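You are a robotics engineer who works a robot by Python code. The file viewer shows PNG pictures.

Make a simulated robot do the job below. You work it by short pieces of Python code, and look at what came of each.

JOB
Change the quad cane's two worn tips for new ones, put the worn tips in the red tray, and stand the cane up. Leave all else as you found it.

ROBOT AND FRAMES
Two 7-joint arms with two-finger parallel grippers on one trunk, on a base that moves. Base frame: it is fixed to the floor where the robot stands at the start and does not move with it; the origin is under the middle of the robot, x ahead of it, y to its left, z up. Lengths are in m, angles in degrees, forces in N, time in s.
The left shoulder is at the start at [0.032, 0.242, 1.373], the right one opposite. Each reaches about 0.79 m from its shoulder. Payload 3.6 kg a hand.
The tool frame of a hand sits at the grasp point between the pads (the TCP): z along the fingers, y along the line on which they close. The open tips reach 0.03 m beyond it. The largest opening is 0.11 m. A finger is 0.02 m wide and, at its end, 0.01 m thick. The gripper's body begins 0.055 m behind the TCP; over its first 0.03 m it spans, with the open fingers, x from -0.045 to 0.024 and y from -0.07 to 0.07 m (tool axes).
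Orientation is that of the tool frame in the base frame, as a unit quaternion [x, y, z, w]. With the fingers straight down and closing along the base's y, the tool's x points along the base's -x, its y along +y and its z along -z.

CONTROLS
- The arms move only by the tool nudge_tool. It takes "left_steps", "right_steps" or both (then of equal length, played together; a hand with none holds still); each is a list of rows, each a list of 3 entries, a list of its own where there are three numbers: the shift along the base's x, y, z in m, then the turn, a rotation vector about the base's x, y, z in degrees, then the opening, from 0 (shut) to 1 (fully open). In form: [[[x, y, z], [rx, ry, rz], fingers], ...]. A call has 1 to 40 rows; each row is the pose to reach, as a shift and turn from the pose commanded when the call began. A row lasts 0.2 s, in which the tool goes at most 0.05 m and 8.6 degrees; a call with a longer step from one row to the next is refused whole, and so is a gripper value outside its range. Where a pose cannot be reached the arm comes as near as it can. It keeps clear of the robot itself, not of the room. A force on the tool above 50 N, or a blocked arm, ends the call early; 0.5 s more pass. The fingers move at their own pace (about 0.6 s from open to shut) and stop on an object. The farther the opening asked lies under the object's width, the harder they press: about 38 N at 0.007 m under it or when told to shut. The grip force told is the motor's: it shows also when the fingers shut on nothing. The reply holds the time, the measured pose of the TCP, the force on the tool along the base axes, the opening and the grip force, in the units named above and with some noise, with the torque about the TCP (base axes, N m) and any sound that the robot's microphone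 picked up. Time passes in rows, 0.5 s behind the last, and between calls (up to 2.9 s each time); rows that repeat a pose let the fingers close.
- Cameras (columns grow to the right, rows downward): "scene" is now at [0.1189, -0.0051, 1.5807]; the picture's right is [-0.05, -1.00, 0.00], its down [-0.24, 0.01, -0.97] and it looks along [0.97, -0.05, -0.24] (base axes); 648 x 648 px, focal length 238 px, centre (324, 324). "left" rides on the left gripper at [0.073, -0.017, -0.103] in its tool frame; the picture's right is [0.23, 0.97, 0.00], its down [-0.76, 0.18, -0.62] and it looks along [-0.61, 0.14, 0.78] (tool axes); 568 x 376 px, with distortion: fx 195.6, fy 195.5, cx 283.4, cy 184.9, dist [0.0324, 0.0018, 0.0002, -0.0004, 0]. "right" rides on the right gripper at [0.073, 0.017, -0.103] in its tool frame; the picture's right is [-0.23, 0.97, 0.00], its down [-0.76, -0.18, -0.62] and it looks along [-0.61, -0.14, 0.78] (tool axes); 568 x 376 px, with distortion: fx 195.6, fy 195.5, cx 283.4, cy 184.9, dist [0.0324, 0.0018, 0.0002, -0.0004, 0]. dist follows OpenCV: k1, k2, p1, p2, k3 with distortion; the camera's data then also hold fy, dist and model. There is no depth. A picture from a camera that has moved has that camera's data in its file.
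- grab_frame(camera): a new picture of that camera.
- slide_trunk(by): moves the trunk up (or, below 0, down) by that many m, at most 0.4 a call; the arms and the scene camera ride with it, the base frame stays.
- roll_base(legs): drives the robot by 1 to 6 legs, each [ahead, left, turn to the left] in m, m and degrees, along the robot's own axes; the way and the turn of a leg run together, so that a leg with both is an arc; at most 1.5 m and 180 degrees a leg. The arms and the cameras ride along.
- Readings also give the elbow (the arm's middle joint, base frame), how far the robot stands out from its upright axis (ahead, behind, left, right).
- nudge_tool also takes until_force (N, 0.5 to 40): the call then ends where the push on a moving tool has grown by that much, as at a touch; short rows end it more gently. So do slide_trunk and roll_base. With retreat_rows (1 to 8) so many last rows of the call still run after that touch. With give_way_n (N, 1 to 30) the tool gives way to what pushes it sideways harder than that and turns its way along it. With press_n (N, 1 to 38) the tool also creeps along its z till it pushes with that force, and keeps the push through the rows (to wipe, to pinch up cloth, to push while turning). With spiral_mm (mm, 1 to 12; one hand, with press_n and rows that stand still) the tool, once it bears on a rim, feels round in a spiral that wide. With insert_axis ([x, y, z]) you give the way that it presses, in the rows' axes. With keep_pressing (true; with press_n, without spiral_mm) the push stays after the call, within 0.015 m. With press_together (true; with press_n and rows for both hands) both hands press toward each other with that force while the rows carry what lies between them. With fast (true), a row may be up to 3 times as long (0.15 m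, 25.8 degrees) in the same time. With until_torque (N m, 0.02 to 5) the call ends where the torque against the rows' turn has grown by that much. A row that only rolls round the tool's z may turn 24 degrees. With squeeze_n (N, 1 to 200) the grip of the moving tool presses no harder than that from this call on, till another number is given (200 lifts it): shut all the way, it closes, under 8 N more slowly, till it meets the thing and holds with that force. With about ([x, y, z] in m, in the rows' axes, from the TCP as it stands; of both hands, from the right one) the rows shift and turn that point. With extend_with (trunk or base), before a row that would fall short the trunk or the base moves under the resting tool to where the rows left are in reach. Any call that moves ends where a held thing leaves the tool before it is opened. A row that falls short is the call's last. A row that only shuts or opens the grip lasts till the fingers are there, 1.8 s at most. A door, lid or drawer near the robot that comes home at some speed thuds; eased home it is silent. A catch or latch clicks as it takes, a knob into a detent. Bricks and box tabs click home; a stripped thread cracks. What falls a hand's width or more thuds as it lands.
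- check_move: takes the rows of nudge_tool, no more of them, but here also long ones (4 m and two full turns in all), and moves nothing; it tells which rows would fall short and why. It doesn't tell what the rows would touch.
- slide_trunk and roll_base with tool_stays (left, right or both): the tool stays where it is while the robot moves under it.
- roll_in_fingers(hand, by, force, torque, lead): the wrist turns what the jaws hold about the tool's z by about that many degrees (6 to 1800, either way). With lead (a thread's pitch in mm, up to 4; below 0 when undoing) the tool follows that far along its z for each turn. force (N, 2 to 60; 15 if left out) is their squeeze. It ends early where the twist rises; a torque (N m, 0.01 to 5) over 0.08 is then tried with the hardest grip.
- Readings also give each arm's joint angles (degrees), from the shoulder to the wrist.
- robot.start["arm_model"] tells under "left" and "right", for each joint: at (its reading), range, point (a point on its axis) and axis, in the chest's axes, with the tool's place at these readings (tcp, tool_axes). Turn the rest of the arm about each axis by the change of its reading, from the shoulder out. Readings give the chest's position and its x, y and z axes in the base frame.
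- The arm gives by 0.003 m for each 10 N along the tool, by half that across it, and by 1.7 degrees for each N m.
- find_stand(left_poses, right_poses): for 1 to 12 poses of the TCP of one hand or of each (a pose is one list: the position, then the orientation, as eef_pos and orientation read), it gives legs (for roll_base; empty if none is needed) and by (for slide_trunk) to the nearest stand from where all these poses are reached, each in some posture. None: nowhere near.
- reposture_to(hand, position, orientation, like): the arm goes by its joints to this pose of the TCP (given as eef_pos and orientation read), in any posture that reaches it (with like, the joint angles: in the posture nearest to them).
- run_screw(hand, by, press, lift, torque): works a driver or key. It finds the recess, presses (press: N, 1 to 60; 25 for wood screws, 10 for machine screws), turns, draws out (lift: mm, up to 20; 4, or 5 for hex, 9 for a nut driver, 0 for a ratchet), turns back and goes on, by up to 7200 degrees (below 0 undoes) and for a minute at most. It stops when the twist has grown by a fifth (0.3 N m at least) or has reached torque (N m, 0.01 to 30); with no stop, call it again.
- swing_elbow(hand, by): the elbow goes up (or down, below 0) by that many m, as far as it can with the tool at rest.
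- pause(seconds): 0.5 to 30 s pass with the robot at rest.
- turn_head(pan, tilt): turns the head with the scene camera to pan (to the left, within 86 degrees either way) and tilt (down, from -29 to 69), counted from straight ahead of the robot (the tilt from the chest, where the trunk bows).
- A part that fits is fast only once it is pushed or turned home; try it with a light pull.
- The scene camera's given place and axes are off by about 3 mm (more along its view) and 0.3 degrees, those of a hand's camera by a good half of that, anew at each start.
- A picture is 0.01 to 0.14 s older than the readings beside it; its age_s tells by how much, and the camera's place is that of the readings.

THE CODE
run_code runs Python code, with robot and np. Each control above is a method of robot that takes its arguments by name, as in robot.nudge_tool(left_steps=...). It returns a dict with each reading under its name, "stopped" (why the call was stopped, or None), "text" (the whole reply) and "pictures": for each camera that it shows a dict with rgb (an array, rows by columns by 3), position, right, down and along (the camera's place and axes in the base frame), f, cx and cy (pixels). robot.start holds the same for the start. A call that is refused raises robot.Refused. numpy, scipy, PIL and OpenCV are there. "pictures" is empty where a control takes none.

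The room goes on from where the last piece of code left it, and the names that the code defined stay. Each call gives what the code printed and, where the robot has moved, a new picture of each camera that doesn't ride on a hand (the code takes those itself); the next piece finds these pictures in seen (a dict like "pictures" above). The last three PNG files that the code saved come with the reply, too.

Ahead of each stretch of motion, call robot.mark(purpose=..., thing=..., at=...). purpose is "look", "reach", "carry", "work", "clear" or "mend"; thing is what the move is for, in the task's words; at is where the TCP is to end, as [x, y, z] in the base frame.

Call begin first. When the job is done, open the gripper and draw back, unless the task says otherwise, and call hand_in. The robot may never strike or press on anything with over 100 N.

Request:
begin()

```text
The code runs in /workdir/runs/start0.
time_s: 0.0
left_eef_pos: [0.4668, 0.1226, 1.4093]
left_orientation: [0.174, 0.985, 0.0, 0.0]
left_force: [0.4, 0.3, -0.1]
left_torque: [0.02, -0.02, 0.01]
left_finger_gap: 0.1101
left_grip_force: 0.1
left_joint angles: [125.3, 23.0, -99.4, 77.6, 163.1, -125.3, 78.7]
left_elbow: [0.2819, 0.3382, 1.5353]
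right_eef_pos: [0.3398, -0.1358, 1.405]
right_orientation: [0.175, 0.985, 0.0, -0.002]
right_force: [0.5, 0.4, 0.7]
right_torque: [-0.03, 0.01, 0.01]
right_finger_gap: 0.1101
right_grip_force: 0.0
right_joint angles: [123.7, 36.2, -85.2, 109.5, -103.3, 128.5, -127.9]
right_elbow: [0.258, -0.4046, 1.5188]
trunk travel left (down, up): [-0.487, 0.276]
robot x, y, heading: [0.0005, -0.0024, -0.1]
stands out: [0.521, 0.312, 0.408, 0.465]
chest position: [0.0114, -0.0001, 1.3733]
chest axes: [[0.9995, 0.0, -0.0325], [0.0, 1.0, 0.0], [0.0325, 0.0, 0.9995]]
head pan, tilt: [-3.1, 14.0]
at 0 s; pictures: scene
```

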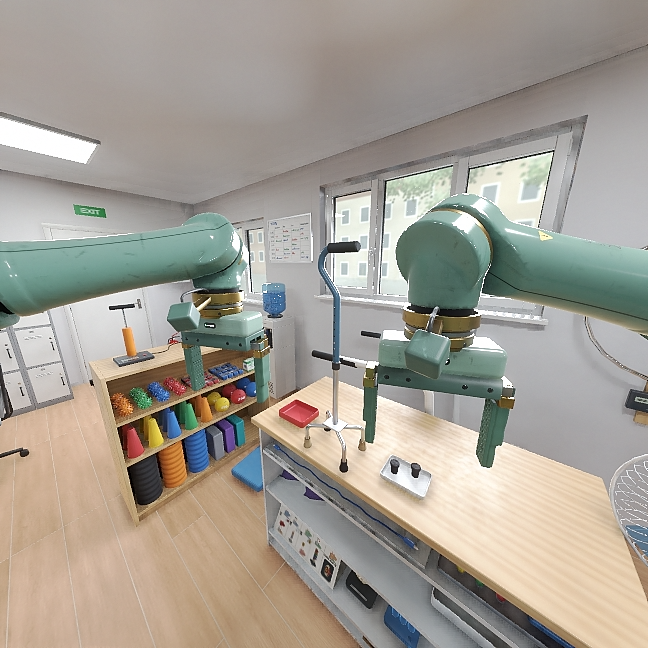

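```python
from PIL import Image
import cv2, json
print(robot.start.keys())
for k,v in robot.start.items():
    if k not in('pictures','text'): print(k, v)
p=robot.start['pictures']['scene']
print({k:v for k,v in p.items() if k!='rgb'})
def crop(p,box,s,name):
    im=Image.fromarray(p['rgb']).crop(box); im=im.resize((int(im.width*s),int(im.height*s)),Image.BICUBIC); im.save(name)
crop(p,(250,330,470,530),5,'a.png')
for c in('left','right'):
    r=robot.grab_frame(camera=c); q=r['pictures'][c]; print({k:v for k,v in q.items() if k!='rgb'})
    crop(q,(0,0,568,376),2,c+'.png')
```

```text
dict_keys(['stopped', 'text', 'time_s', 'left_eef_pos', 'left_orientation', 'left_force', 'left_torque', 'left_finger_gap', 'left_grip_force', 'left_joint angles', 'left_elbow', 'right_eef_pos', 'right_orientation', 'right_force', 'right_torque', 'right_finger_gap', 'right_grip_force', 'right_joint angles', 'right_elbow', 'trunk travel left (down, up)', 'robot x, y, heading', 'stands out', 'chest position', 'chest axes', 'head pan, tilt', 'pictures', 'arm_model'])
stopped None
time_s 0.0
left_eef_pos [0.4668, 0.1226, 1.4093]
left_orientation [0.174, 0.985, 0.0, 0.0]
left_force [0.4, 0.3, -0.1]
left_torque [0.02, -0.02, 0.01]
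left_finger_gap 0.1101
left_grip_force 0.1
left_joint angles [125.3, 23.0, -99.4, 77.6, 163.1, -125.3, 78.7]
left_elbow [0.2819, 0.3382, 1.5353]
right_eef_pos [0.3398, -0.1358, 1.405]
right_orientation [0.175, 0.985, 0.0, -0.002]
right_force [0.5, 0.4, 0.7]
right_torque [-0.03, 0.01, 0.01]
right_finger_gap 0.1101
right_grip_force 0.0
right_joint angles [123.7, 36.2, -85.2, 109.5, -103.3, 128.5, -127.9]
right_elbow [0.258, -0.4046, 1.5188]
trunk travel left (down, up) [-0.487, 0.276]
robot x, y, heading [0.0005, -0.0024, -0.1]
stands out [0.521, 0.312, 0.408, 0.465]
chest position [0.0114, -0.0001, 1.3733]
chest axes [[0.9995, 0.0, -0.0325], [0.0, 1.0, 0.0], [0.0325, 0.0, 0.9995]]
head pan, tilt [-3.1, 14.0]
arm_model {'left': {'at': [125.26, 23.01, -99.39, 77.56, 163.14, -125.27, 78.72], 'range': [[-66.0, 170.0], [-23.0, 147.0], [-147.0, 147.0], [2.0, 144.0], [-164.0, 164.0], [-164.0, 164.0], [-172.0, 172.0]], 'point': [[0.0194, 0.1737, 0.0002], [0.0194, 0.2417, 0.0002], [0.0897, 0.2783, 0.05], [0.2657, 0.3372, 0.1687], [0.3363, 0.2801, 0.2019], [0.4462, 0.1229, 0.2415], [0.448, 0.1228, 0.1865]], 'axis': [[0.0, -1.0, 0.0], [-0.5777, 0.0, 0.8163], [-0.7514, -0.3908, -0.5317], [0.5179, 0.1501, -0.8422], [-0.5612, 0.8026, -0.202], [-0.872, 0.1321, 0.4713], [-0.0333, 0.0005, 0.9994]], 'slides': [False, False, False, False, False, False, False], 'tcp': [0.4525, 0.1228, 0.0516], 'tool_axes': [[-0.9389, 0.3427, -0.0314], [0.3425, 0.9394, 0.0109], [0.0333, -0.0005, -0.9994]]}, 'right': {'at': [123.65, 36.21, -85.24, 109.46, -103.27, 128.53, -127.93], 'range': [[-66.0, 170.0], [-23.0, 147.0], [-147.0, 147.0], [2.0, 144.0], [-164.0, 164.0], [-164.0, 164.0], [-172.0, 172.0]], 'point': [[0.0194, -0.1736, 0.0002], [0.0194, -0.2417, 0.0003], [0.0822, -0.297, 0.0421], [0.2418, -0.4025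, 0.1514], [0.2826, -0.3229, 0.1882], [0.3207, -0.1359, 0.232], [0.3225, -0.1359, 0.177]], 'axis': [[0.0, -1.0, 0.0], [0.5545, 0.0, -0.8322], [0.6715, -0.5907, 0.4475], [-0.5934, -0.0669, 0.8021], [0.1949, 0.9549, 0.2238], [-0.4428, 0.7346, -0.5141], [0.0317, 0.0006, -0.9995]], 'slides': [False, False, False, False, False, False, False], 'tcp': [0.3268, -0.1358, 0.0421], 'tool_axes': [[-0.9388, 0.3432, -0.0296], [0.343, 0.9393, 0.0114], [0.0317, 0.0006, -0.9995]]}}
{'position': array([ 0.1189, -0.0051,  1.5807]), 'right': array([-0.0537, -0.9986,  0.    ]), 'down': array([-0.2412,  0.013 , -0.9704]), 'along': array([ 0.969 , -0.0521, -0.2415]), 'f': 237.6, 'cx': 324.0, 'cy': 324.0, 'age_s': 0.035}
{'position': array([0.3931, 0.1322, 1.5134]), 'right': array([1.199e-01, 9.927e-01, 9.000e-04]), 'down': array([ 0.7762, -0.0943,  0.6234]), 'along': array([ 0.6191, -0.074 , -0.7818]), 'f': 195.6, 'cx': 283.4, 'cy': 184.9, 'fy': 195.5, 'dist': array([ 0.0324,  0.0018,  0.0002, -0.0004,  0.    ]), 'model': 'radial', 'age_s': 0.026}
{'position': array([ 0.2783, -0.094 ,  1.5089]), 'right': array([ 5.472e-01,  8.370e-01, -1.000e-04]), 'down': array([ 0.6553, -0.4284,  0.6222]), 'along': array([ 0.5207, -0.3406, -0.7829]), 'f': 195.6, 'cx': 283.4, 'cy': 184.9, 'fy': 195.5, 'dist': array([ 0.0324,  0.0018,  0.0002, -0.0004,  0.    ]), 'model': 'radial', 'age_s': 0.027}
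at 0 s; pictures: a.png, left.png, right.png
```

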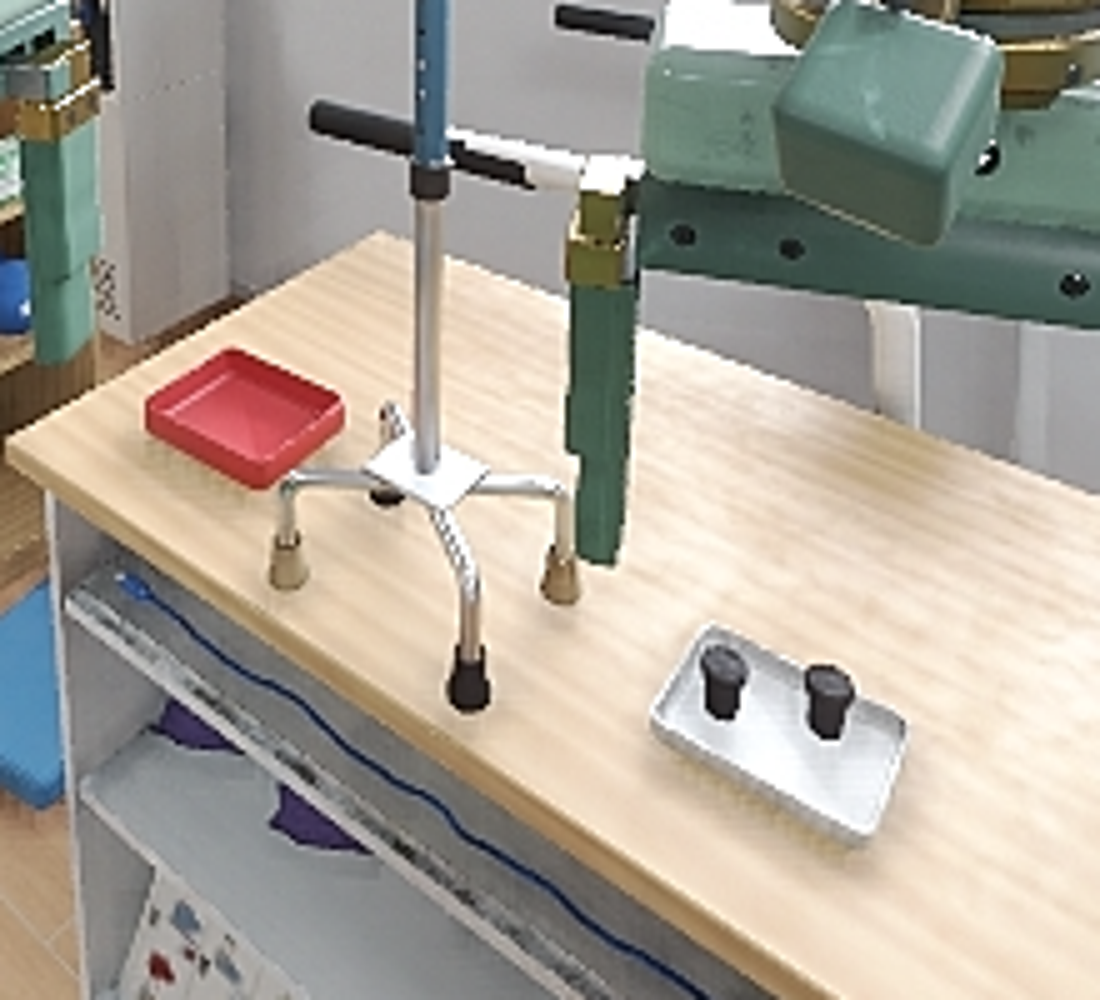

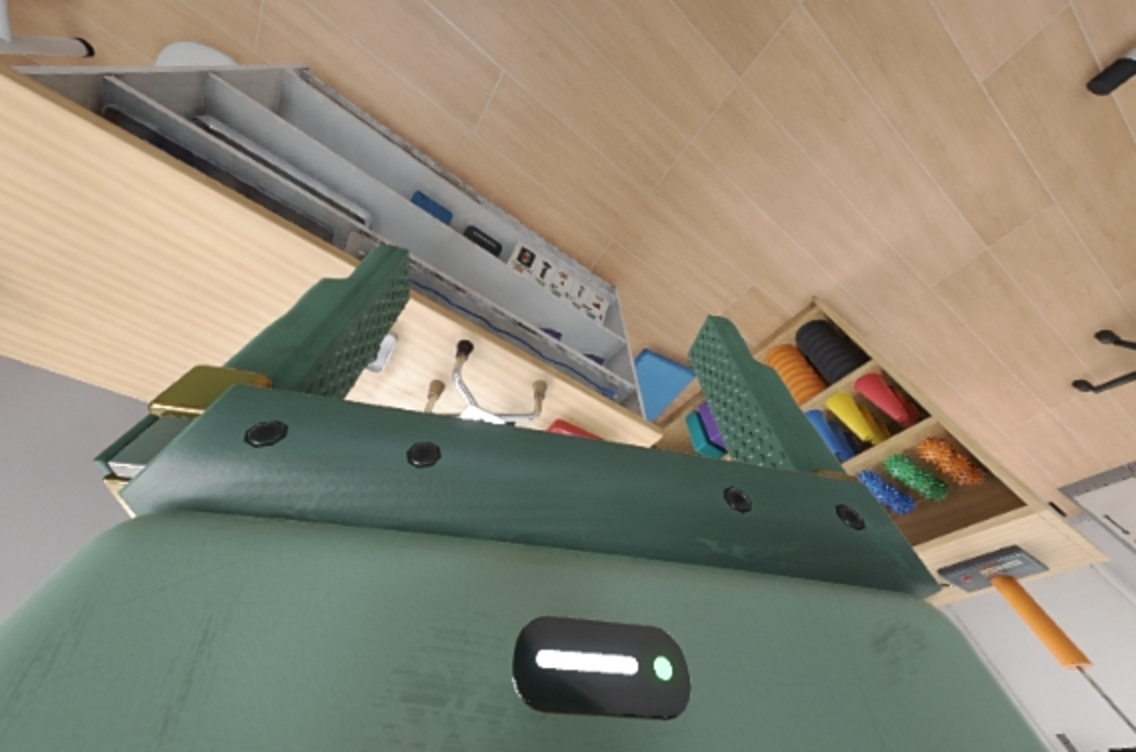

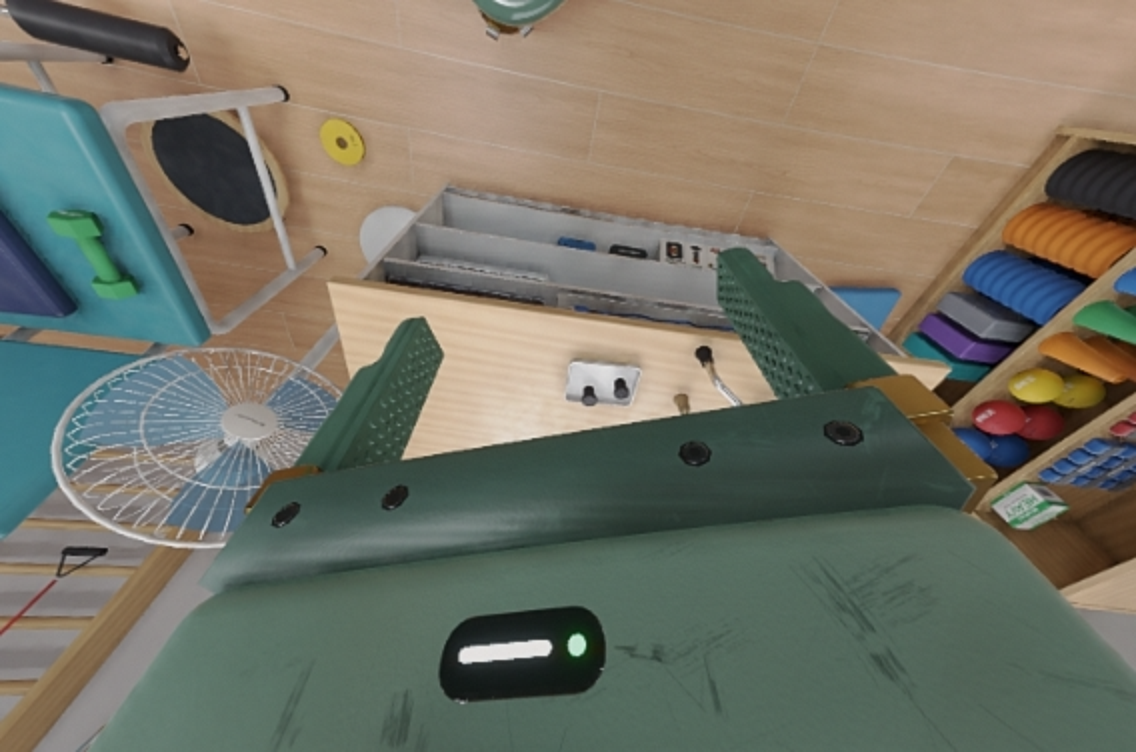

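```python
from scipy.spatial.transform import Rotation as R
np.set_printoptions(precision=4,suppress=True,linewidth=150)
def ray(p,u,v):
    if 'dist' in p:
        K=np.array([[p['f'],0,p['cx']],[0,p['fy'],p['cy']],[0,0,1]])
        x,y=cv2.undistortPoints(np.array([[[u,v]]],float),K,np.array(p['dist']))[0,0]
    else:
        x=(u-p['cx'])/p['f']; y=(v-p['cy'])/p['f']
    d=p['along']+x*p['right']+y*p['down']
    return np.array(p['position']),d/np.linalg.norm(d)
def proj(p,X):
    d=np.array(X)-p['position']; c=np.array([d@p['right'],d@p['down'],d@p['along']])
    x,y=c[0]/c[2],c[1]/c[2]
    if 'dist' in p:
        k1,k2,p1,p2,k3=p['dist']; r2=x*x+y*y; g=1+k1*r2+k2*r2*r2+k3*r2**3
        x,y=x*g+2*p1*x*y+p2*(r2+2*x*x), y*g+p1*(r2+2*y*y)+2*p2*x*y
        return np.array([p['f']*x+p['cx'],p['fy']*y+p['cy']])
    return np.array([p['f']*x+p['cx'],p['f']*y+p['cy']])
def tri(obs):
    A=np.zeros((3,3));b=np.zeros(3)
    for p,u,v in obs:
        o,d=ray(p,u,v);M=np.eye(3)-np.outer(d,d);A+=M;b+=M@o
    X=np.linalg.solve(A,b)
    return X,[np.round(proj(p,X)-[u,v],1) for p,u,v in obs]
def onz(p,u,v,z):
    o,d=ray(p,u,v);return o+d*(z-o[2])/d[2]
def grab(c): return robot.grab_frame(camera=c)['pictures'][c]
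def avg(c,n=6):
    ps=[grab(c) for i in range(n)]
    q=dict(ps[-1]); q['rgb']=np.mean([x['rgb'].astype(float) for x in ps],0).round().astype(np.uint8)
    for k in('position','right','down','along'): q[k]=np.mean([x[k] for x in ps],0)
    return q
from PIL import ImageDraw
def zoom(p,box,s,name,pts=None,step=10):
    # pixel i centre -> coordinate i
    im=Image.fromarray(p['rgb']).crop(box); im=im.resize((int(im.width*s),int(im.height*s)),Image.BICUBIC)
    d=ImageDraw.Draw(im)
    for u in range(-(-box[0]//step)*step,box[2],step):
        x=(u-box[0]+.5)*s; d.line([x,0,x,8],fill=(255,0,0)); d.text((x+2,8),str(u),fill=(255,0,0))
    for v in range(-(-box[1]//step)*step,box[3],step):
        y=(v-box[1]+.5)*s; d.line([0,y,8,y],fill=(255,0,0)); d.text((10,y-5),str(v),fill=(255,0,0))
    if pts is not None:
        for X in pts:
            u,v=proj(p,X); x=(u-box[0]+.5)*s;y=(v-box[1]+.5)*s; d.ellipse([x-2,y-2,x+2,y+2],fill=(0,255,255))
    im.save(name)
S0=avg('scene');L0=avg('left');R0=avg('right')
print(tri([(S0,343.5,469),(R0,351.5,176),(L0,232,172.5)]))
print(tri([(S0,361.5,448),(R0,340.5,200),(L0,218,193)]))
print(tri([(S0,307,445),(L0,269.5,192.5)]))
print('corner',tri([(S0,251,418.5),(R0,475,182.5),(L0,331,218)]))
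zoom(S0,(290,230,380,490),4,'a.png')
zoom(R0,(270,160,390,220),9,'right.png')
zoom(L0,(170,150,350,230),6,'left.png')
```

```text
(array([ 0.8018, -0.1152,  0.8862]), [array([ 1.4, -0.6]), array([ 0.7, -0.1]), array([ 0.6, -0.6])])
(array([ 0.8918, -0.1993,  0.8919]), [array([ 1.6, -0.9]), array([ 0.8, -0.3]), array([ 0.7, -0.7])])
(array([0.9037, 0.0162, 0.9052]), [array([ 0.7, -0.9]), array([ 0.6, -0.7])])
corner (array([1.1165, 0.2791, 0.8766]), [array([1.5, 0. ]), array([1.5, 1.4]), array([ 1.1, -1.5])])
at 0 s; pictures: a.png, right.png, left.png
```

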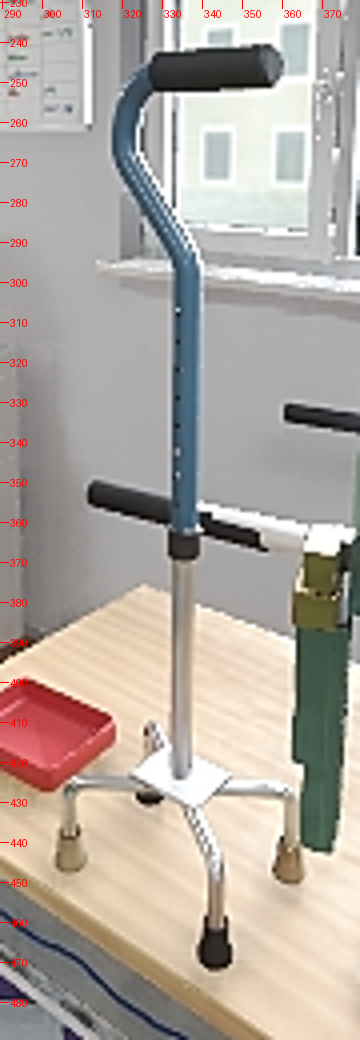

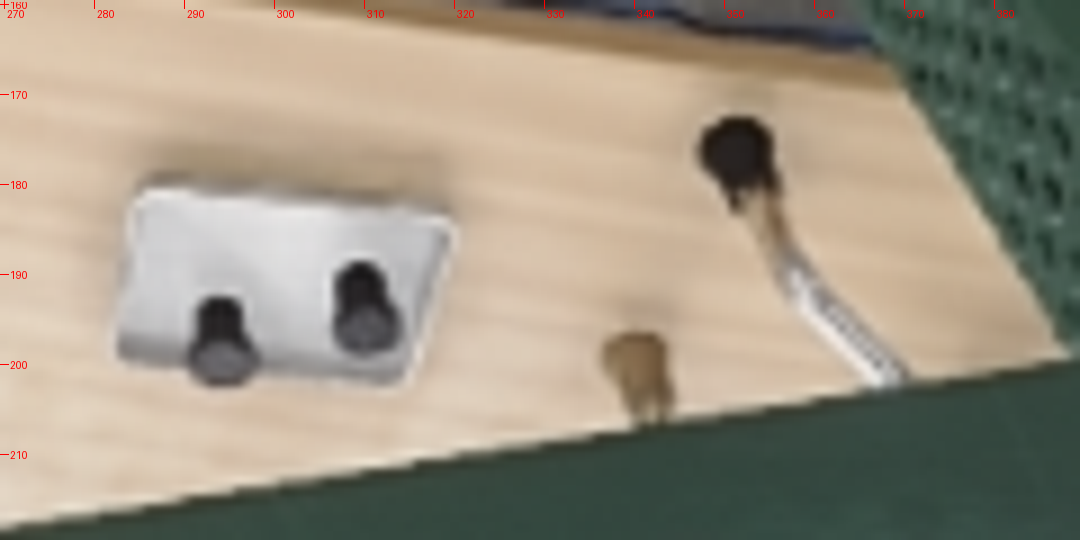

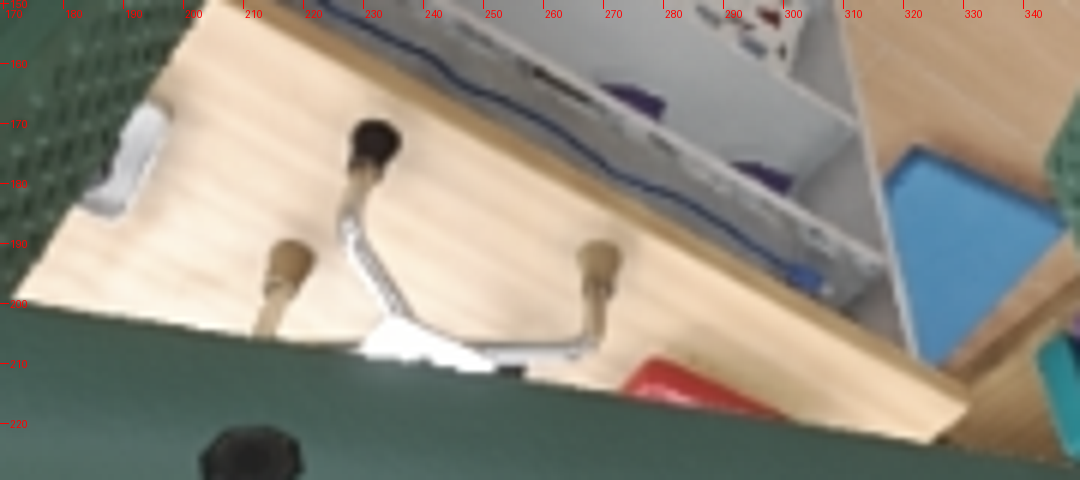

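```python
for z in(0.88,):
    for n,uv in dict(c1=(251,418.5),edge=(411,529),edge2=(555,637),far1=(326,376),far2=(603,476),A=(343,470),B=(361.5,448.5),C=(307,445.5),D=(326.5,428.5),red=(299,416),wt=(405.5,478),n1=(394,472),n2=(415,476)).items():
        print(n,onz(S0,*uv,z))
    for n,uv in dict(c0=(164,140.5),e=(360,165),c1=(475,182.5)).items(): print('R',n,onz(R0,*uv,z))
    for n,uv in dict(f0=(223,93),f1=(385,120)).items(): print('Rfloor',n,onz(R0,*uv,0))
print(tri([(S0,394.3,462.3),(R0,310,195.5)]),tri([(S0,415.3,466.2),(R0,294,199)]))
for uv in [(333.5,423),(335.3,367),(336,295),(320.5,265),(327,247),(358,245.5)]:
    o,d=ray(S0,*uv); t=(0.91-o[0])/d[0]; print(uv,o+t*d)
print('floor things')
for n,uv in dict(disc=(171,70),leg=(141,46),fan=(196,115),shelf=(532,65),robot=(260,10)).items(): print(n,onz(R0,*uv,0))
```

```text
c1 [1.1123 0.2851 0.88  ]
edge [ 0.6004 -0.2692  0.88  ]
edge2 [ 0.3951 -0.4688  0.88  ]
far1 [ 1.5327 -0.0941  0.88  ]
far2 [ 0.7297 -0.9935  0.88  ]
A [ 0.8018 -0.1088  0.88  ]
B [ 0.8982 -0.1947  0.88  ]
C [0.9258 0.0196 0.88  ]
D [ 1.0231 -0.0647  0.88  ]
red [1.1193 0.0607 0.88  ]
wt [ 0.7582 -0.316   0.88  ]
n1 [ 0.784  -0.2852  0.88  ]
n2 [ 0.7642 -0.3515  0.88  ]
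R c0 [ 0.3087 -0.6043  0.88  ]
R e [ 0.7746 -0.0724  0.88  ]
R c1 [1.1004 0.2726 0.88  ]
Rfloor f0 [ 0.3466 -0.6525  0.    ]
Rfloor f1 [1.175  0.2573 0.    ]
(array([ 0.7532, -0.2764,  0.9483]), [array([1.7, 0.7]), array([ 1.4, -0. ])]) (array([ 0.7255, -0.333 ,  0.9587]), [array([1.5, 0.4]), array([ 1.1, -0.2])])
(333.5, 423) [ 0.91   -0.0842  0.991 ]
(335.3, 367) [ 0.91   -0.0885  1.2231]
(336, 295) [ 0.91   -0.0878  1.4829]
(320.5, 265) [ 0.91   -0.0363  1.5803]
(327, 247) [ 0.91   -0.0572  1.6359]
(358, 245.5) [ 0.91   -0.1565  1.6408]
floor things
disc [ 0.0616 -0.8408  0.    ]
leg [-0.1146 -0.8858  0.    ]
fan [ 0.3491 -0.9349  0.    ]
shelf [1.3312 1.107  0.    ]
robot [ 0.148  -0.1672  0.    ]
at 0 s; pictures: none, as the robot has not moved
```

```python
from scipy.optimize import least_squares
HW=-42.1
RW=R.from_euler('z',HW,degrees=True); MW=RW.as_matrix()
def W(*p): return MW@np.array(p if len(p)==3 else p[0],float)   # work (u,v,z) -> base
def toW(p): return MW.T@np.array(p,float)
AM=robot.start['arm_model']
def fk(h,q):
    m=AM[h];Rm=np.eye(3);t=np.zeros(3);pts=[]
    for i in range(7):
        a=np.array(m['axis'][i]);a/=np.linalg.norm(a);p=np.array(m['point'][i])
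        pts.append(Rm@p+t)
        Ri=R.from_rotvec(a*np.radians(q[i]-m['at'][i])).as_matrix()
        t=Rm@(p-Ri@p)+t;Rm=Rm@Ri
    return Rm@np.array(m['tcp'])+t,Rm@np.array(m['tool_axes']).T,np.array(pts)
for h in('left','right'):
    p,Rm,pts=fk(h,[0]*7);print(h,p,'\n',Rm,'\n',pts)
def frame(z,x):
    z=np.array(z,float);z/=np.linalg.norm(z);x=np.array(x,float);x=x-z*(x@z);x/=np.linalg.norm(x)
    return np.column_stack([x,np.cross(z,x),z])
zoom(R0,(200,0,330,60),8,'a.png')
for n,uv in dict(disp=(275,398),dispR=(296,390),shelfc=(137,524),wall=(300,388),mat=(233,472)).items(): print(n,toW(onz(S0,*uv,0)))
zoom(S0,(220,260,470,440),4,'b.png',step=20)
```

```text
left [ 0.0197  0.2416 -0.7898] 
 [[-1.     -0.      0.0004]
 [ 0.      0.9999 -0.0002]
 [-0.0003 -0.0003 -1.    ]] 
 [[ 0.0194  0.1737  0.0002]
 [ 0.0194  0.2417  0.0002]
 [ 0.0195  0.2417 -0.0934]
 [ 0.0487  0.2417 -0.3118]
 [ 0.0195  0.2416 -0.4039]
 [ 0.0196  0.2416 -0.5998]
 [ 0.0197  0.2415 -0.6548]]
right [ 0.0198 -0.2417 -0.7898] 
 [[-1.      0.0001  0.0005]
 [ 0.0001  1.     -0.    ]
 [-0.0005 -0.0001 -1.    ]] 
 [[ 0.0194 -0.1736  0.0002]
 [ 0.0195 -0.2417  0.0001]
 [ 0.0195 -0.2418 -0.0934]
 [ 0.0488 -0.2418 -0.3118]
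 [ 0.0196 -0.2417 -0.404 ]
 [ 0.0197 -0.2418 -0.5998]
 [ 0.0197 -0.2417 -0.6548]]
disp [1.7359 2.1803 0.    ]
dispR [2.0327 2.1183 0.    ]
shelfc [0.2416 1.7106 0.    ]
wall [2.1025 2.1143 0.    ]
mat [0.8313 1.5966 0.    ]
at 0 s; pictures: a.png, b.png
```

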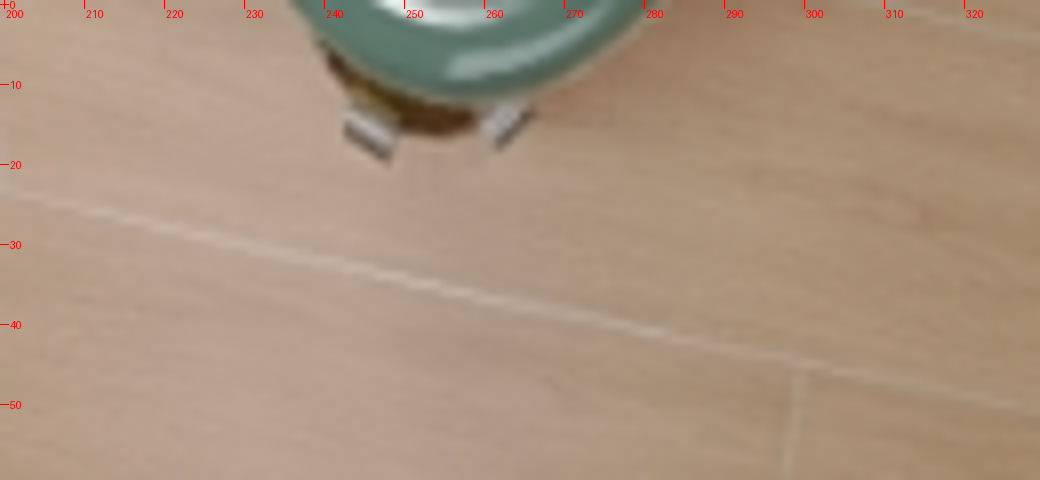

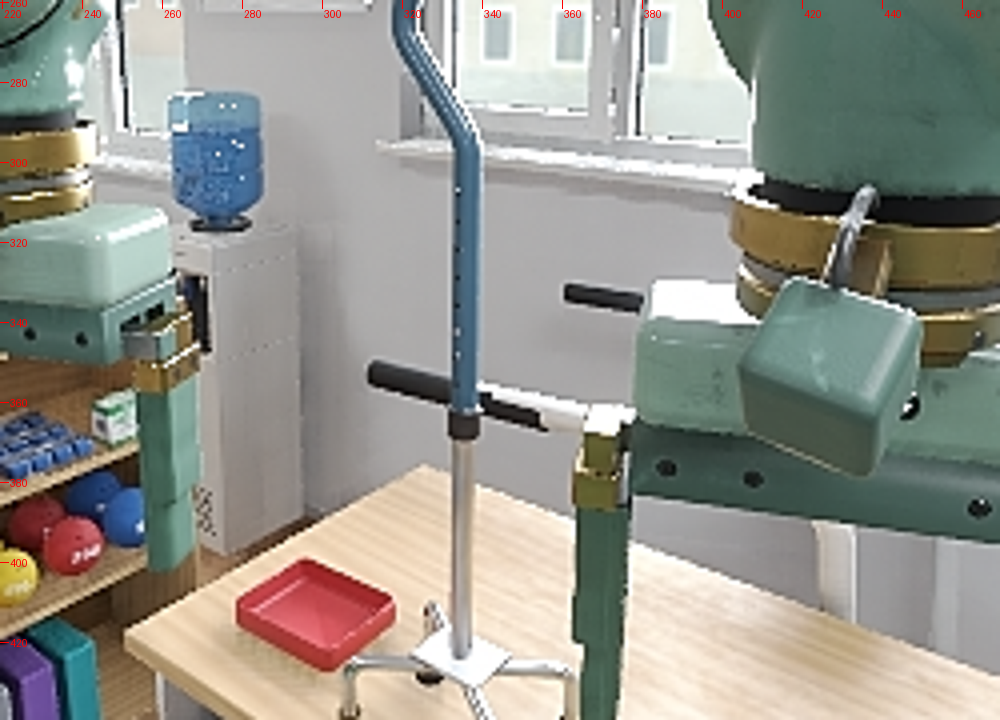

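```python
def lim(h): return np.array(AM[h]['range'],float).T
def ik(h,p,Rm,q0,chest,wq=0.0005,qref=None):
    cp,cR=chest; pl=cR.T@(np.array(p)-cp); Rl=cR.T@Rm; lo,hi=lim(h)
    qref=np.array(q0 if qref is None else qref,float)
    def f(q):
        a,b,_=fk(h,q)
        return np.r_[(a-pl)*10,R.from_matrix(b@Rl.T).as_rotvec()*2,(q-qref)*wq]
    s=least_squares(f,np.clip(q0,lo+1,hi-1),bounds=(lo,hi),x_scale=50)
    a,b,pts=fk(h,s.x)
    return s.x,np.linalg.norm(a-pl),np.degrees(np.linalg.norm(R.from_matrix(b@Rl.T).as_rotvec())),cR@pts[3]+cp
u0,v0=0.29,0.68
def rel(p): return np.array(p)-[u0,v0,0]
c30,s30=np.cos(np.radians(35)),np.sin(np.radians(35))
a=np.array([c30,-s30,0]);ax=np.array([s30,c30,0]);up=np.array([0,0,1.])
for zc in(1.27,):
  chest=(np.array([0.0114,0,zc]),np.eye(3))
  for sg in(1,-1):
    print('--- x up' if sg>0 else '--- x down')
    for br in(1,-1):
        for n,h,p,F in [('Lgrasp','left',(0.735,0.547,1.17),frame([1,-1,0],sg*up)),('Lhold','left',(0.83,0.88,1.25),frame(a,sg*ax)),
          ('B','right',np.array((0.83,0.88,1.25))-0.28*ax+0.11*a,frame(ax,sg*up)),('C','right',np.array((0.83,0.88,1.25))-0.33*ax-0.11*a,frame(ax,sg*up)),
          ('red','right',(0.78,0.78,0.92),frame(ax*.5-up*.866,sg*ax)),('white','right',(0.80,0.25,0.92),frame(-up,sg*ax))]:
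            q0=[20,30,-30,90,0,br*40,0]
            best=None
            for q5 in(-90,0,90):
              for q7 in (-90,90):
                q=list(q0);q[4]=q5;q[6]=q7
                s=ik(h,rel(p),F,q,chest,wq=np.array([1,1,1,.1,.1,.1,.1])*5e-4,qref=q0)
                if np.sign(s[0][5])==br and(best is None or s[1]+s[2]*.01+1e-5*np.abs(s[0]-q0)[:3].sum()<best[1]+best[2]*.01+1e-5*np.abs(best[0]-q0)[:3].sum()):best=s
            if best: print(br,n,best[0].round(),round(best[1],3),round(best[2],1),best[3].round(2))
```

```text
--- x up
1 Lgrasp [ 30.  -1. -51. 113. 164.  51.  11.] 0.0 0.0 [0.2  0.21 1.01]
1 Lhold [  32.   39.  -15.  118. -139.   47.   81.] 0.0 0.0 [0.19 0.43 1.08]
1 B [  34.   33.  -21.  125. -128.   51.  -18.] 0.0 0.0 [ 0.2  -0.4   1.06]
1 C [  36.   34.  -47.  144. -155.   39.   14.] 0.068 14.3 [ 0.2  -0.4   1.06]
1 red [ 30. -17. -30.  73. 164.  94. -48.] 0.0 0.0 [ 0.2  -0.14  1.03]
1 white [  39.   29.  -10.   64.  164.  128. -105.] 0.0 0.0 [ 0.23 -0.39  1.08]
-1 Lgrasp [  29.   -1.  -50.  113.   11.  -51. -143.] 0.0 0.0 [0.2  0.21 1.01]
-1 Lhold [ 33.  40. -16. 118.  65. -46. -74.] 0.0 0.0 [0.19 0.43 1.08]
-1 B [  34.   33.  -21.  125.   79.  -51. -171.] 0.0 0.0 [ 0.2  -0.4   1.06]
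-1 C [  23.   20.  -33.  144.   62.  -55. -164.] 0.068 14.3 [ 0.17 -0.33  1.  ]
-1 red [  36.   -9.  -43.   73.   51.  -90. -163.] 0.0 0.0 [ 0.23 -0.18  1.04]
-1 white [  41.   36.  -22.   64.   83. -121.  168.] 0.0 0.0 [ 0.22 -0.42  1.09]
--- x down
1 Lgrasp [  30.   -1.  -51.  113.  164.   51. -169.] 0.0 0.0 [0.2  0.22 1.01]
1 Lhold [  33.   40.  -16.  118. -139.   46.  -97.] 0.0 0.0 [0.19 0.44 1.08]
1 B [  33.   32.  -20.  125. -128.   52.  161.] 0.0 0.0 [ 0.2  -0.4   1.06]
1 C [  25.   24.  -36.  144. -148.   51.  172.] 0.068 14.3 [ 0.18 -0.35  1.01]
1 red [ 30. -17. -30.  73. 164.  94. 132.] 0.0 0.0 [ 0.2  -0.14  1.03]
1 white [ 39.  29. -10.  64. 164. 128.  75.] 0.0 0.0 [ 0.23 -0.39  1.08]
-1 Lgrasp [ 28.  -2. -49. 113.  12. -51.  35.] 0.0 0.0 [0.19 0.21 1.01]
-1 Lhold [ 33.  39. -15. 118.  66. -47. 106.] 0.0 0.0 [0.19 0.43 1.08]
-1 B [ 34.  32. -21. 125.  79. -52.   9.] 0.0 0.0 [ 0.2  -0.4   1.06]
-1 C [ 22.  20. -33. 144.  63. -55.  15.] 0.068 14.3 [ 0.17 -0.33  1.  ]
-1 red [ 36.  -9. -43.  73.  50. -90.  17.] 0.0 0.0 [ 0.23 -0.17  1.04]
-1 white [  41.   36.  -22.   64.   83. -121.  -12.] 0.0 0.0 [ 0.22 -0.42  1.09]
at 0 s; pictures: none, as the robot has not moved
```

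```python
def show(r,keys=None):
    print('stopped:',r['stopped']); print(r['text'])
robot.mark(purpose='reach',thing='quad cane',at=[0.912,-0.087,1.17])
r=robot.slide_trunk(by=-0.09); show(r)
```

```text
stopped: None
time_s: 1.7
left_eef_pos: [0.4677, 0.1222, 1.3213]
left_orientation: [0.174, 0.985, -0.001, 0.001]
left_force: [-0.1, 0.0, -0.3]
left_torque: [-0.02, -0.03, 0.05]
left_finger_gap: 0.1101
left_grip_force: 0.1
left_joint angles: [130.0, 24.4, -101.0, 81.7, 163.9, -122.9, 79.1]
left_elbow: [0.289, 0.3429, 1.4494]
right_eef_pos: [0.3382, -0.1368, 1.3146]
right_orientation: [0.175, 0.985, 0.0, -0.001]
right_force: [0.0, 1.1, -1.0]
right_torque: [-0.01, 0.02, -0.02]
right_finger_gap: 0.1101
right_grip_force: 0.1
right_joint angles: [129.6, 37.1, -87.6, 112.3, -98.2, 124.9, -124.6]
right_elbow: [0.2623, -0.4056, 1.4371]
trunk travel left (down, up): [-0.397, 0.366]
robot x, y, heading: [0.0005, -0.0024, -0.1]
stands out: [0.521, 0.312, 0.416, 0.468]
chest position: [0.0259, -0.0007, 1.2829]
chest axes: [[0.9972, 0.0, -0.0745], [0.0, 1.0, 0.0], [0.0745, 0.0, 0.9972]]
head pan, tilt: [-3.1, 14.0]
at 2 s; pictures: scene
```

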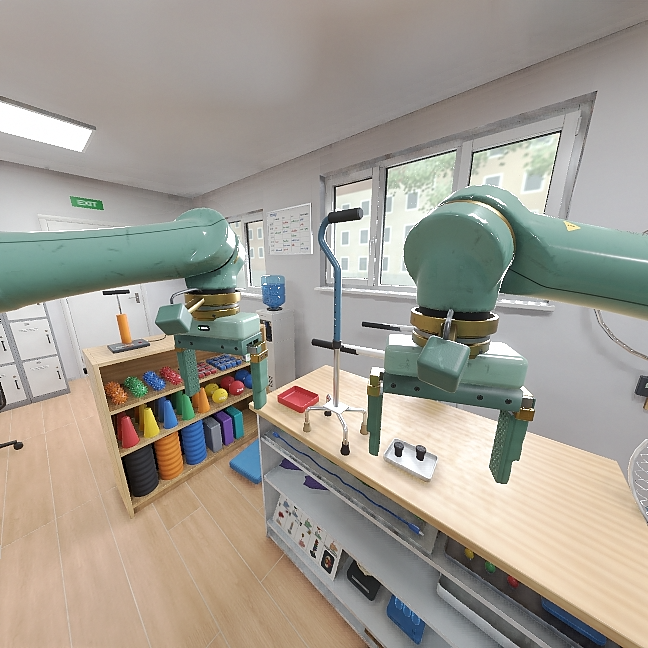

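```python
S1=avg('scene')
last=r
def chest_of(r): return (np.array(r['chest position']),np.array(r['chest axes']).T)
ch=chest_of(r)
WQ=np.array([1,1,1,.1,.1,.1,.1])*5e-4
pR=np.array([0.43,-0.33,1.18]);FR=frame([0.8,0.6,0],-up)
pL=np.array([0.36,0.05,1.17]);FL=frame([1,-1,0],-up)
qR=ik('right',pR,FR,[20,35,-20,120,70,-50,0],ch,WQ);qL=ik('left',pL,FL,[15,20,-40,120,30,-50,30],ch,WQ)
print(qR,qL,sep='\n')
for h,q in(('right',qR[0]),('left',qL[0])):
    q0=np.array(r[h+'_joint angles'])
    for t in np.linspace(0,1,9):
        p,F,pts=fk(h,q0+(q-q0)*t);print(h,(ch[1]@p+ch[0]).round(2),(ch[1]@F[:,2]).round(2))
```

```text
(array([ -4.8046,  33.938 ,  28.1868, 126.2078, 109.9675, -57.0181, -24.1419]), np.float64(3.7583655044135195e-05), np.float64(0.001707473290797733), array([ 0.0312, -0.428 ,  1.0296]))
(array([  8.952 ,  30.0716, -32.8605, 144.    ,  27.2844, -39.7569,  24.5437]), np.float64(0.015606564681995477), np.float64(3.009363592506979), array([0.0925, 0.3836, 1.0067]))
right [ 0.34 -0.14  1.32] [-0.  0. -1.]
right [ 0.28 -0.06  1.32] [-0.35  0.41 -0.84]
right [ 0.24 -0.03  1.38] [-0.63  0.69 -0.34]
right [ 0.26 -0.05  1.47] [-0.6   0.74  0.29]
right [ 0.35 -0.12  1.51] [-0.23  0.61  0.76]
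right [ 0.44 -0.2   1.48] [0.28 0.45 0.85]
right [ 0.5  -0.27  1.38] [0.68 0.38 0.62]
right [ 0.49 -0.31  1.27] [0.85 0.45 0.28]
right [ 0.43 -0.33  1.18] [ 0.8  0.6 -0. ]
left [0.46 0.12 1.32] [ 0.  0. -1.]
left [0.47 0.09 1.24] [ 0.01 -0.08 -1.  ]
left [0.46 0.05 1.17] [ 0.04 -0.22 -0.97]
left [0.44 0.01 1.13] [ 0.08 -0.42 -0.9 ]
left [ 0.42 -0.02  1.11] [ 0.14 -0.62 -0.77]
left [ 0.41 -0.04  1.11] [ 0.24 -0.77 -0.58]
left [ 0.4  -0.03  1.12] [ 0.39 -0.85 -0.36]
left [0.39 0.   1.14] [ 0.54 -0.83 -0.15]
left [0.37 0.05 1.16] [ 0.68 -0.73  0.04]
at 2 s; pictures: none, as the robot has not moved
```

```python
def pose(r,h): return np.array(r[h+'_eef_pos']),R.from_quat(r[h+'_orientation']).as_matrix()
def rows_abs(p0,F0,lst):
    return [[(np.array(p)-p0).tolist(),np.degrees(R.from_matrix(F@F0.T).as_rotvec()).tolist(),float(g)] for p,F,g in lst]
yaw=np.radians(15);a=np.array([np.cos(yaw),-np.sin(yaw),0]);ax=np.array([np.sin(yaw),np.cos(yaw),0])
G=np.array([0.84,1.03,1.25])
seq=[(pR,frame([0.8,0.6,0],up),.5),(rel(G-0.28*ax+0.11*a),frame(ax,up),.5),(rel(G-0.35*ax+0.11*a),frame(ax,up),.5),(rel((0.78,0.78,0.92)),frame(ax*.6-up*.8,ax),.5),(rel((0.78,0.55,1.02)),frame(ax*.3-up*.8,ax),.5),
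 (rel((0.80,0.25,0.92)),frame(-up,[.7,.7,0]),.5),(rel(G-0.35*ax-0.11*a),frame(ax,up),.5),(rel(G-0.28*ax-0.11*a),frame(ax,up),.5)]
print(robot.check_move(right_steps=rows_abs(*pose(r,'right'),seq))['text'])
q=np.array(r['right_joint angles'])
for p,F,g in seq:
    s=ik('right',p,F,q,ch,np.array([1,1,1,.1,1.5,.1,.1])*5e-4,qref=[40,40,-30,90,-110,60,0]);q=s[0];print(q.round(),round(s[1],3),round(s[2],1),s[3].round(2))
pL=np.array([0.40,0.03,1.17])
seqL=[(pL,FL,.7),(rel((0.735,0.547,1.17))-0.07*FL[:,2],FL,.7),(rel((0.735,0.547,1.17)),FL,.7),(rel((0.735,0.547,1.25)),FL,.7),(rel(G),frame(a,-ax),.7)]
print(robot.check_move(left_steps=rows_abs(*pose(r,'left'),seqL))['text'])
q=np.array(r['left_joint angles'])
for p,F,g in seqL:
    s=ik('left',p,F,q,ch,WQ,qref=[30,25,-40,90,60,-60,40]);q=s[0];print(q.round(),round(s[1],3),round(s[2],1),s[3].round(2))
```

```text
every row is in reach
[ 139.  108. -147.  126.   -7.   13. -108.] 0.002 0.5 [ 0.01 -0.54  1.21]
[  58.    6.  -30.   78. -104.   59.  -62.] 0.0 0.0 [ 0.31 -0.26  1.12]
[  53.   14.  -25.   88. -103.   65.  -62.] 0.0 0.0 [ 0.29 -0.31  1.1 ]
[  57.    6.  -74.   72. -134.   62.  -35.] 0.0 0.0 [ 0.3  -0.25  1.1 ]
[  64.   37.  -63.   98. -135.   97.  -51.] 0.0 0.0 [ 0.28 -0.41  1.16]
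[  60.   51.  -64.   68. -137.   96.  -60.] 0.0 0.0 [ 0.23 -0.47  1.17]
[  42.   25.  -42.  136. -137.   50.   -8.] 0.0 0.0 [ 0.24 -0.36  1.06]
[  45.   12.  -48.  126. -146.   52.   -7.] 0.0 0.0 [ 0.26 -0.29  1.06]
every row is in reach
[ 22.  31. -41. 140.  20. -47.  41.] 0.0 0.0 [0.15 0.39 1.02]
[ 27.  10. -55. 130.   7. -57.  45.] 0.0 0.0 [0.18 0.27 1.  ]
[ 33.   2. -54. 114.   7. -51.  43.] 0.0 0.0 [0.21 0.23 1.02]
[ 43.  -3. -51. 118.  18. -66.  46.] 0.0 0.0 [0.25 0.2  1.05]
[ 22.  51.   0. 118.  54. -40. 116.] 0.0 0.0 [0.13 0.48 1.1 ]
at 2 s; pictures: scene
```

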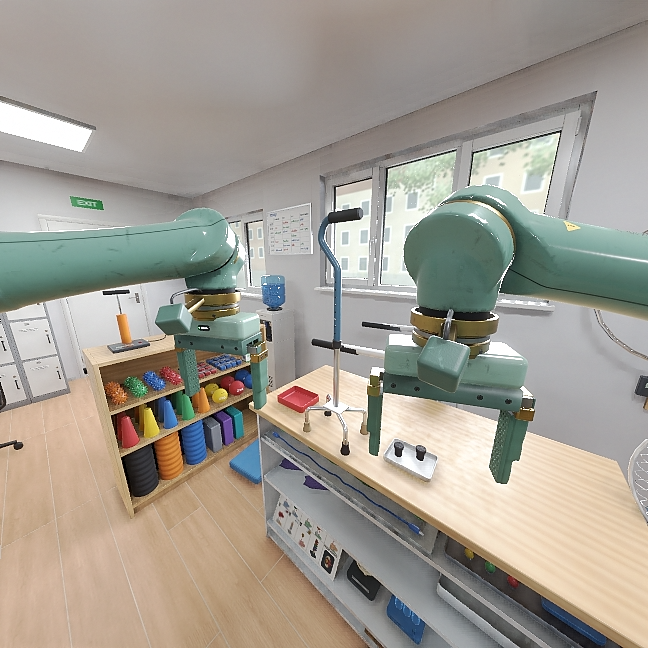

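```python
pR=np.array([0.43,-0.32,1.18]);FR=frame([0.8,0.6,0],up)
qR=ik('right',pR,FR,[15,45,0,120,-110,50,-20],ch,WQ);qL=ik('left',pL,FL,[22,31,-41,135,20,-47,41],ch,WQ)
print(qR,qL,sep='\n')
for h,q in(('right',qR[0]),('left',qL[0])):
    q0=np.array(r[h+'_joint angles'])
    for t in np.linspace(0,1,5):
        p,F,pts=fk(h,q0+(q-q0)*t);print(h,(ch[1]@p+ch[0]).round(2),(ch[1]@F[:,2]).round(2))
assert qR[1]<1e-3 and qL[1]<1e-3
robot.mark(purpose='reach',thing='worn tips of the quad cane',at=pR.tolist())
r=robot.reposture_to(hand='right',position=pR.tolist(),orientation=R.from_matrix(FR).as_quat().tolist(),like=qR[0].tolist());print(r['stopped'])
robot.mark(purpose='reach',thing='quad cane',at=pL.tolist())
r=robot.reposture_to(hand='left',position=pL.tolist(),orientation=R.from_matrix(FL).as_quat().tolist(),like=qL[0].tolist());show(r)
```

```text
(array([ -7.4736,  38.1403,  25.4713, 127.6043, -97.8091,  49.4334, -51.1463]), np.float64(2.7490715037304454e-05), np.float64(0.001946883791625985), array([ 0.0229, -0.445 ,  1.0437]))
(array([ 21.7119,  31.0737, -41.207 , 140.4907,  20.5453, -46.7503,  40.6025]), np.float64(1.8146632171158806e-07), np.float64(3.635750267059352e-05), array([0.1493, 0.3856, 1.0239]))
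right [ 0.34 -0.14  1.32] [-0.  0. -1.]
right [ 0.35 -0.07  1.28] [-0.11  0.51 -0.85]
right [ 0.38 -0.07  1.28] [-0.04  0.9  -0.43]
right [ 0.43 -0.16  1.24] [ 0.36  0.93 -0.05]
right [ 0.43 -0.32  1.18] [ 0.8  0.6 -0. ]
left [0.46 0.12 1.32] [ 0.  0. -1.]
left [0.48 0.06 1.18] [ 0.11 -0.16 -0.98]
left [ 0.45 -0.    1.11] [ 0.27 -0.51 -0.82]
left [ 0.43 -0.02  1.12] [ 0.48 -0.75 -0.44]
left [0.4  0.03 1.17] [ 0.71 -0.71  0.  ]
None
stopped: None
time_s: 10.3
left_eef_pos: [0.3999, 0.03, 1.1689]
left_orientation: [0.27, 0.654, -0.272, 0.652]
left_force: [0.8, -0.1, -0.1]
left_torque: [-0.01, -0.01, -0.02]
left_finger_gap: 0.1101
left_grip_force: 0.1
left_joint angles: [75.3, 47.5, -98.6, 140.8, -13.0, -58.9, 110.9]
left_elbow: [0.266, 0.4517, 1.2003]
right_eef_pos: [0.4313, -0.32, 1.18]
right_orientation: [0.67, 0.224, 0.671, -0.224]
right_force: [-0.2, 0.1, -0.2]
right_torque: [0.02, 0.02, 0.02]
right_finger_gap: 0.1101
right_grip_force: 0.0
right_joint angles: [-27.4, 64.5, 24.4, 127.7, -50.3, 15.8, -70.0]
right_elbow: [0.0034, -0.5262, 1.1622]
trunk travel left (down, up): [-0.397, 0.366]
robot x, y, heading: [0.0005, -0.0024, -0.1]
stands out: [0.494, 0.312, 0.518, 0.603]
chest position: [0.0269, 0.0007, 1.2834]
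chest axes: [[0.9972, 0.0, -0.075], [0.0, 1.0, 0.0], [0.075, 0.0, 0.9972]]
head pan, tilt: [-3.1, 14.0]
at 10 s; pictures: scene
```

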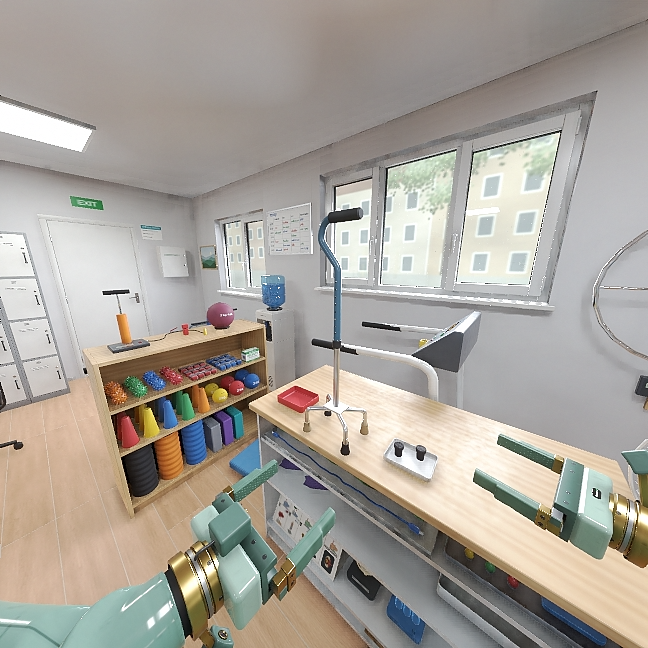

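```python
S1=avg('scene')
x,y,hd=r['robot x, y, heading']
tg=W(u0,v0,0)[:2]-[x,y]; th=np.radians(HW-hd)
tg=R.from_euler('z',-hd,degrees=True).as_matrix()[:2,:2]@tg
V=np.array([[np.sin(th),-(1-np.cos(th))],[1-np.cos(th),np.sin(th)]])/th
al=np.linalg.solve(V,tg);print(al)
robot.mark(purpose='reach',thing='quad cane',at=W(pL+[u0,v0,0]).tolist())
r=robot.roll_base(legs=[[float(al[0]),float(al[1]),float(np.degrees(th))]]);print(r['stopped'],r['robot x, y, heading'],toW([*r['robot x, y, heading'][:2],0]))
r=robot.turn_head(pan=0,tilt=30);show(r)
```

```text
[0.5248 0.5451]
None [0.672, 0.3056, -42.9] [0.2937 0.6773 0.    ]
stopped: None
time_s: 17.2
left_eef_pos: [0.991, 0.0586, 1.1687]
left_orientation: [0.489, 0.512, -0.489, 0.509]
left_force: [-0.5, 0.1, 0.8]
left_torque: [-0.02, -0.01, 0.02]
left_finger_gap: 0.1101
left_grip_force: 0.1
left_joint angles: [75.3, 47.4, -98.5, 140.8, -13.0, -58.8, 110.9]
left_elbow: [1.1739, 0.4606, 1.203]
right_eef_pos: [0.7757, -0.2202, 1.1793]
right_orientation: [0.705, -0.035, 0.707, 0.034]
right_force: [1.1, -0.2, 0.3]
right_torque: [0.01, -0.01, 0.03]
right_finger_gap: 0.1101
right_grip_force: 0.2
right_joint angles: [-27.4, 64.5, 24.4, 127.7, -50.3, 15.8, -70.0]
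right_elbow: [0.3181, -0.0896, 1.163]
trunk travel left (down, up): [-0.397, 0.366]
robot x, y, heading: [0.6718, 0.3056, -42.9]
stands out: [0.494, 0.284, 0.518, 0.603]
chest position: [0.695, 0.2884, 1.2834]
chest axes: [[0.7344, -0.6746, -0.0751], [0.6765, 0.7364, 0.0001], [0.0552, -0.0509, 0.9972]]
head pan, tilt: [0.0, 29.9]
at 17 s; pictures: scene
```

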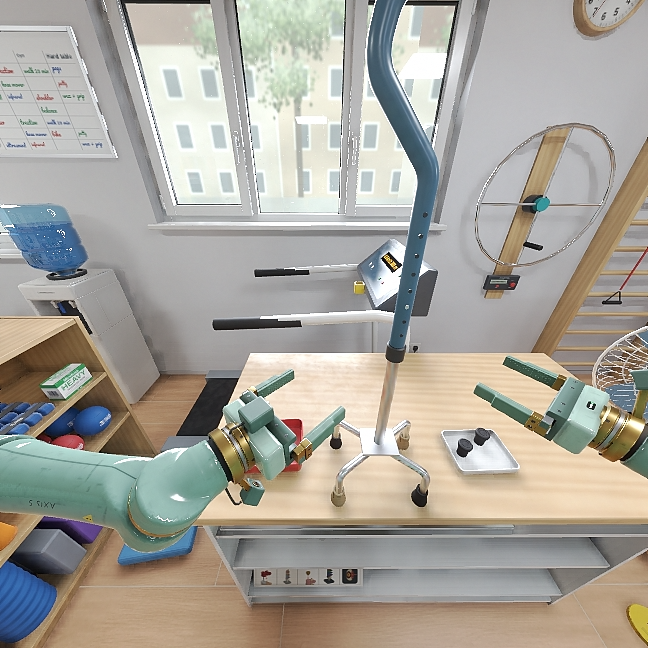

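```python
S2=avg('scene');L2=avg('left');R2=avg('right')
zoom(S2,(320,400,530,520),6,'a.png')
zoom(S1,(270,370,450,490),7,'b.png')
im=np.vstack([L2['rgb'],R2['rgb']]);Image.fromarray(im).resize((852,1128),Image.BICUBIC).save('c.png')
print(toW(S2['position']))
```

```text
[0.431  0.6792 1.464 ]
at 17 s; pictures: a.png, b.png, c.png
```

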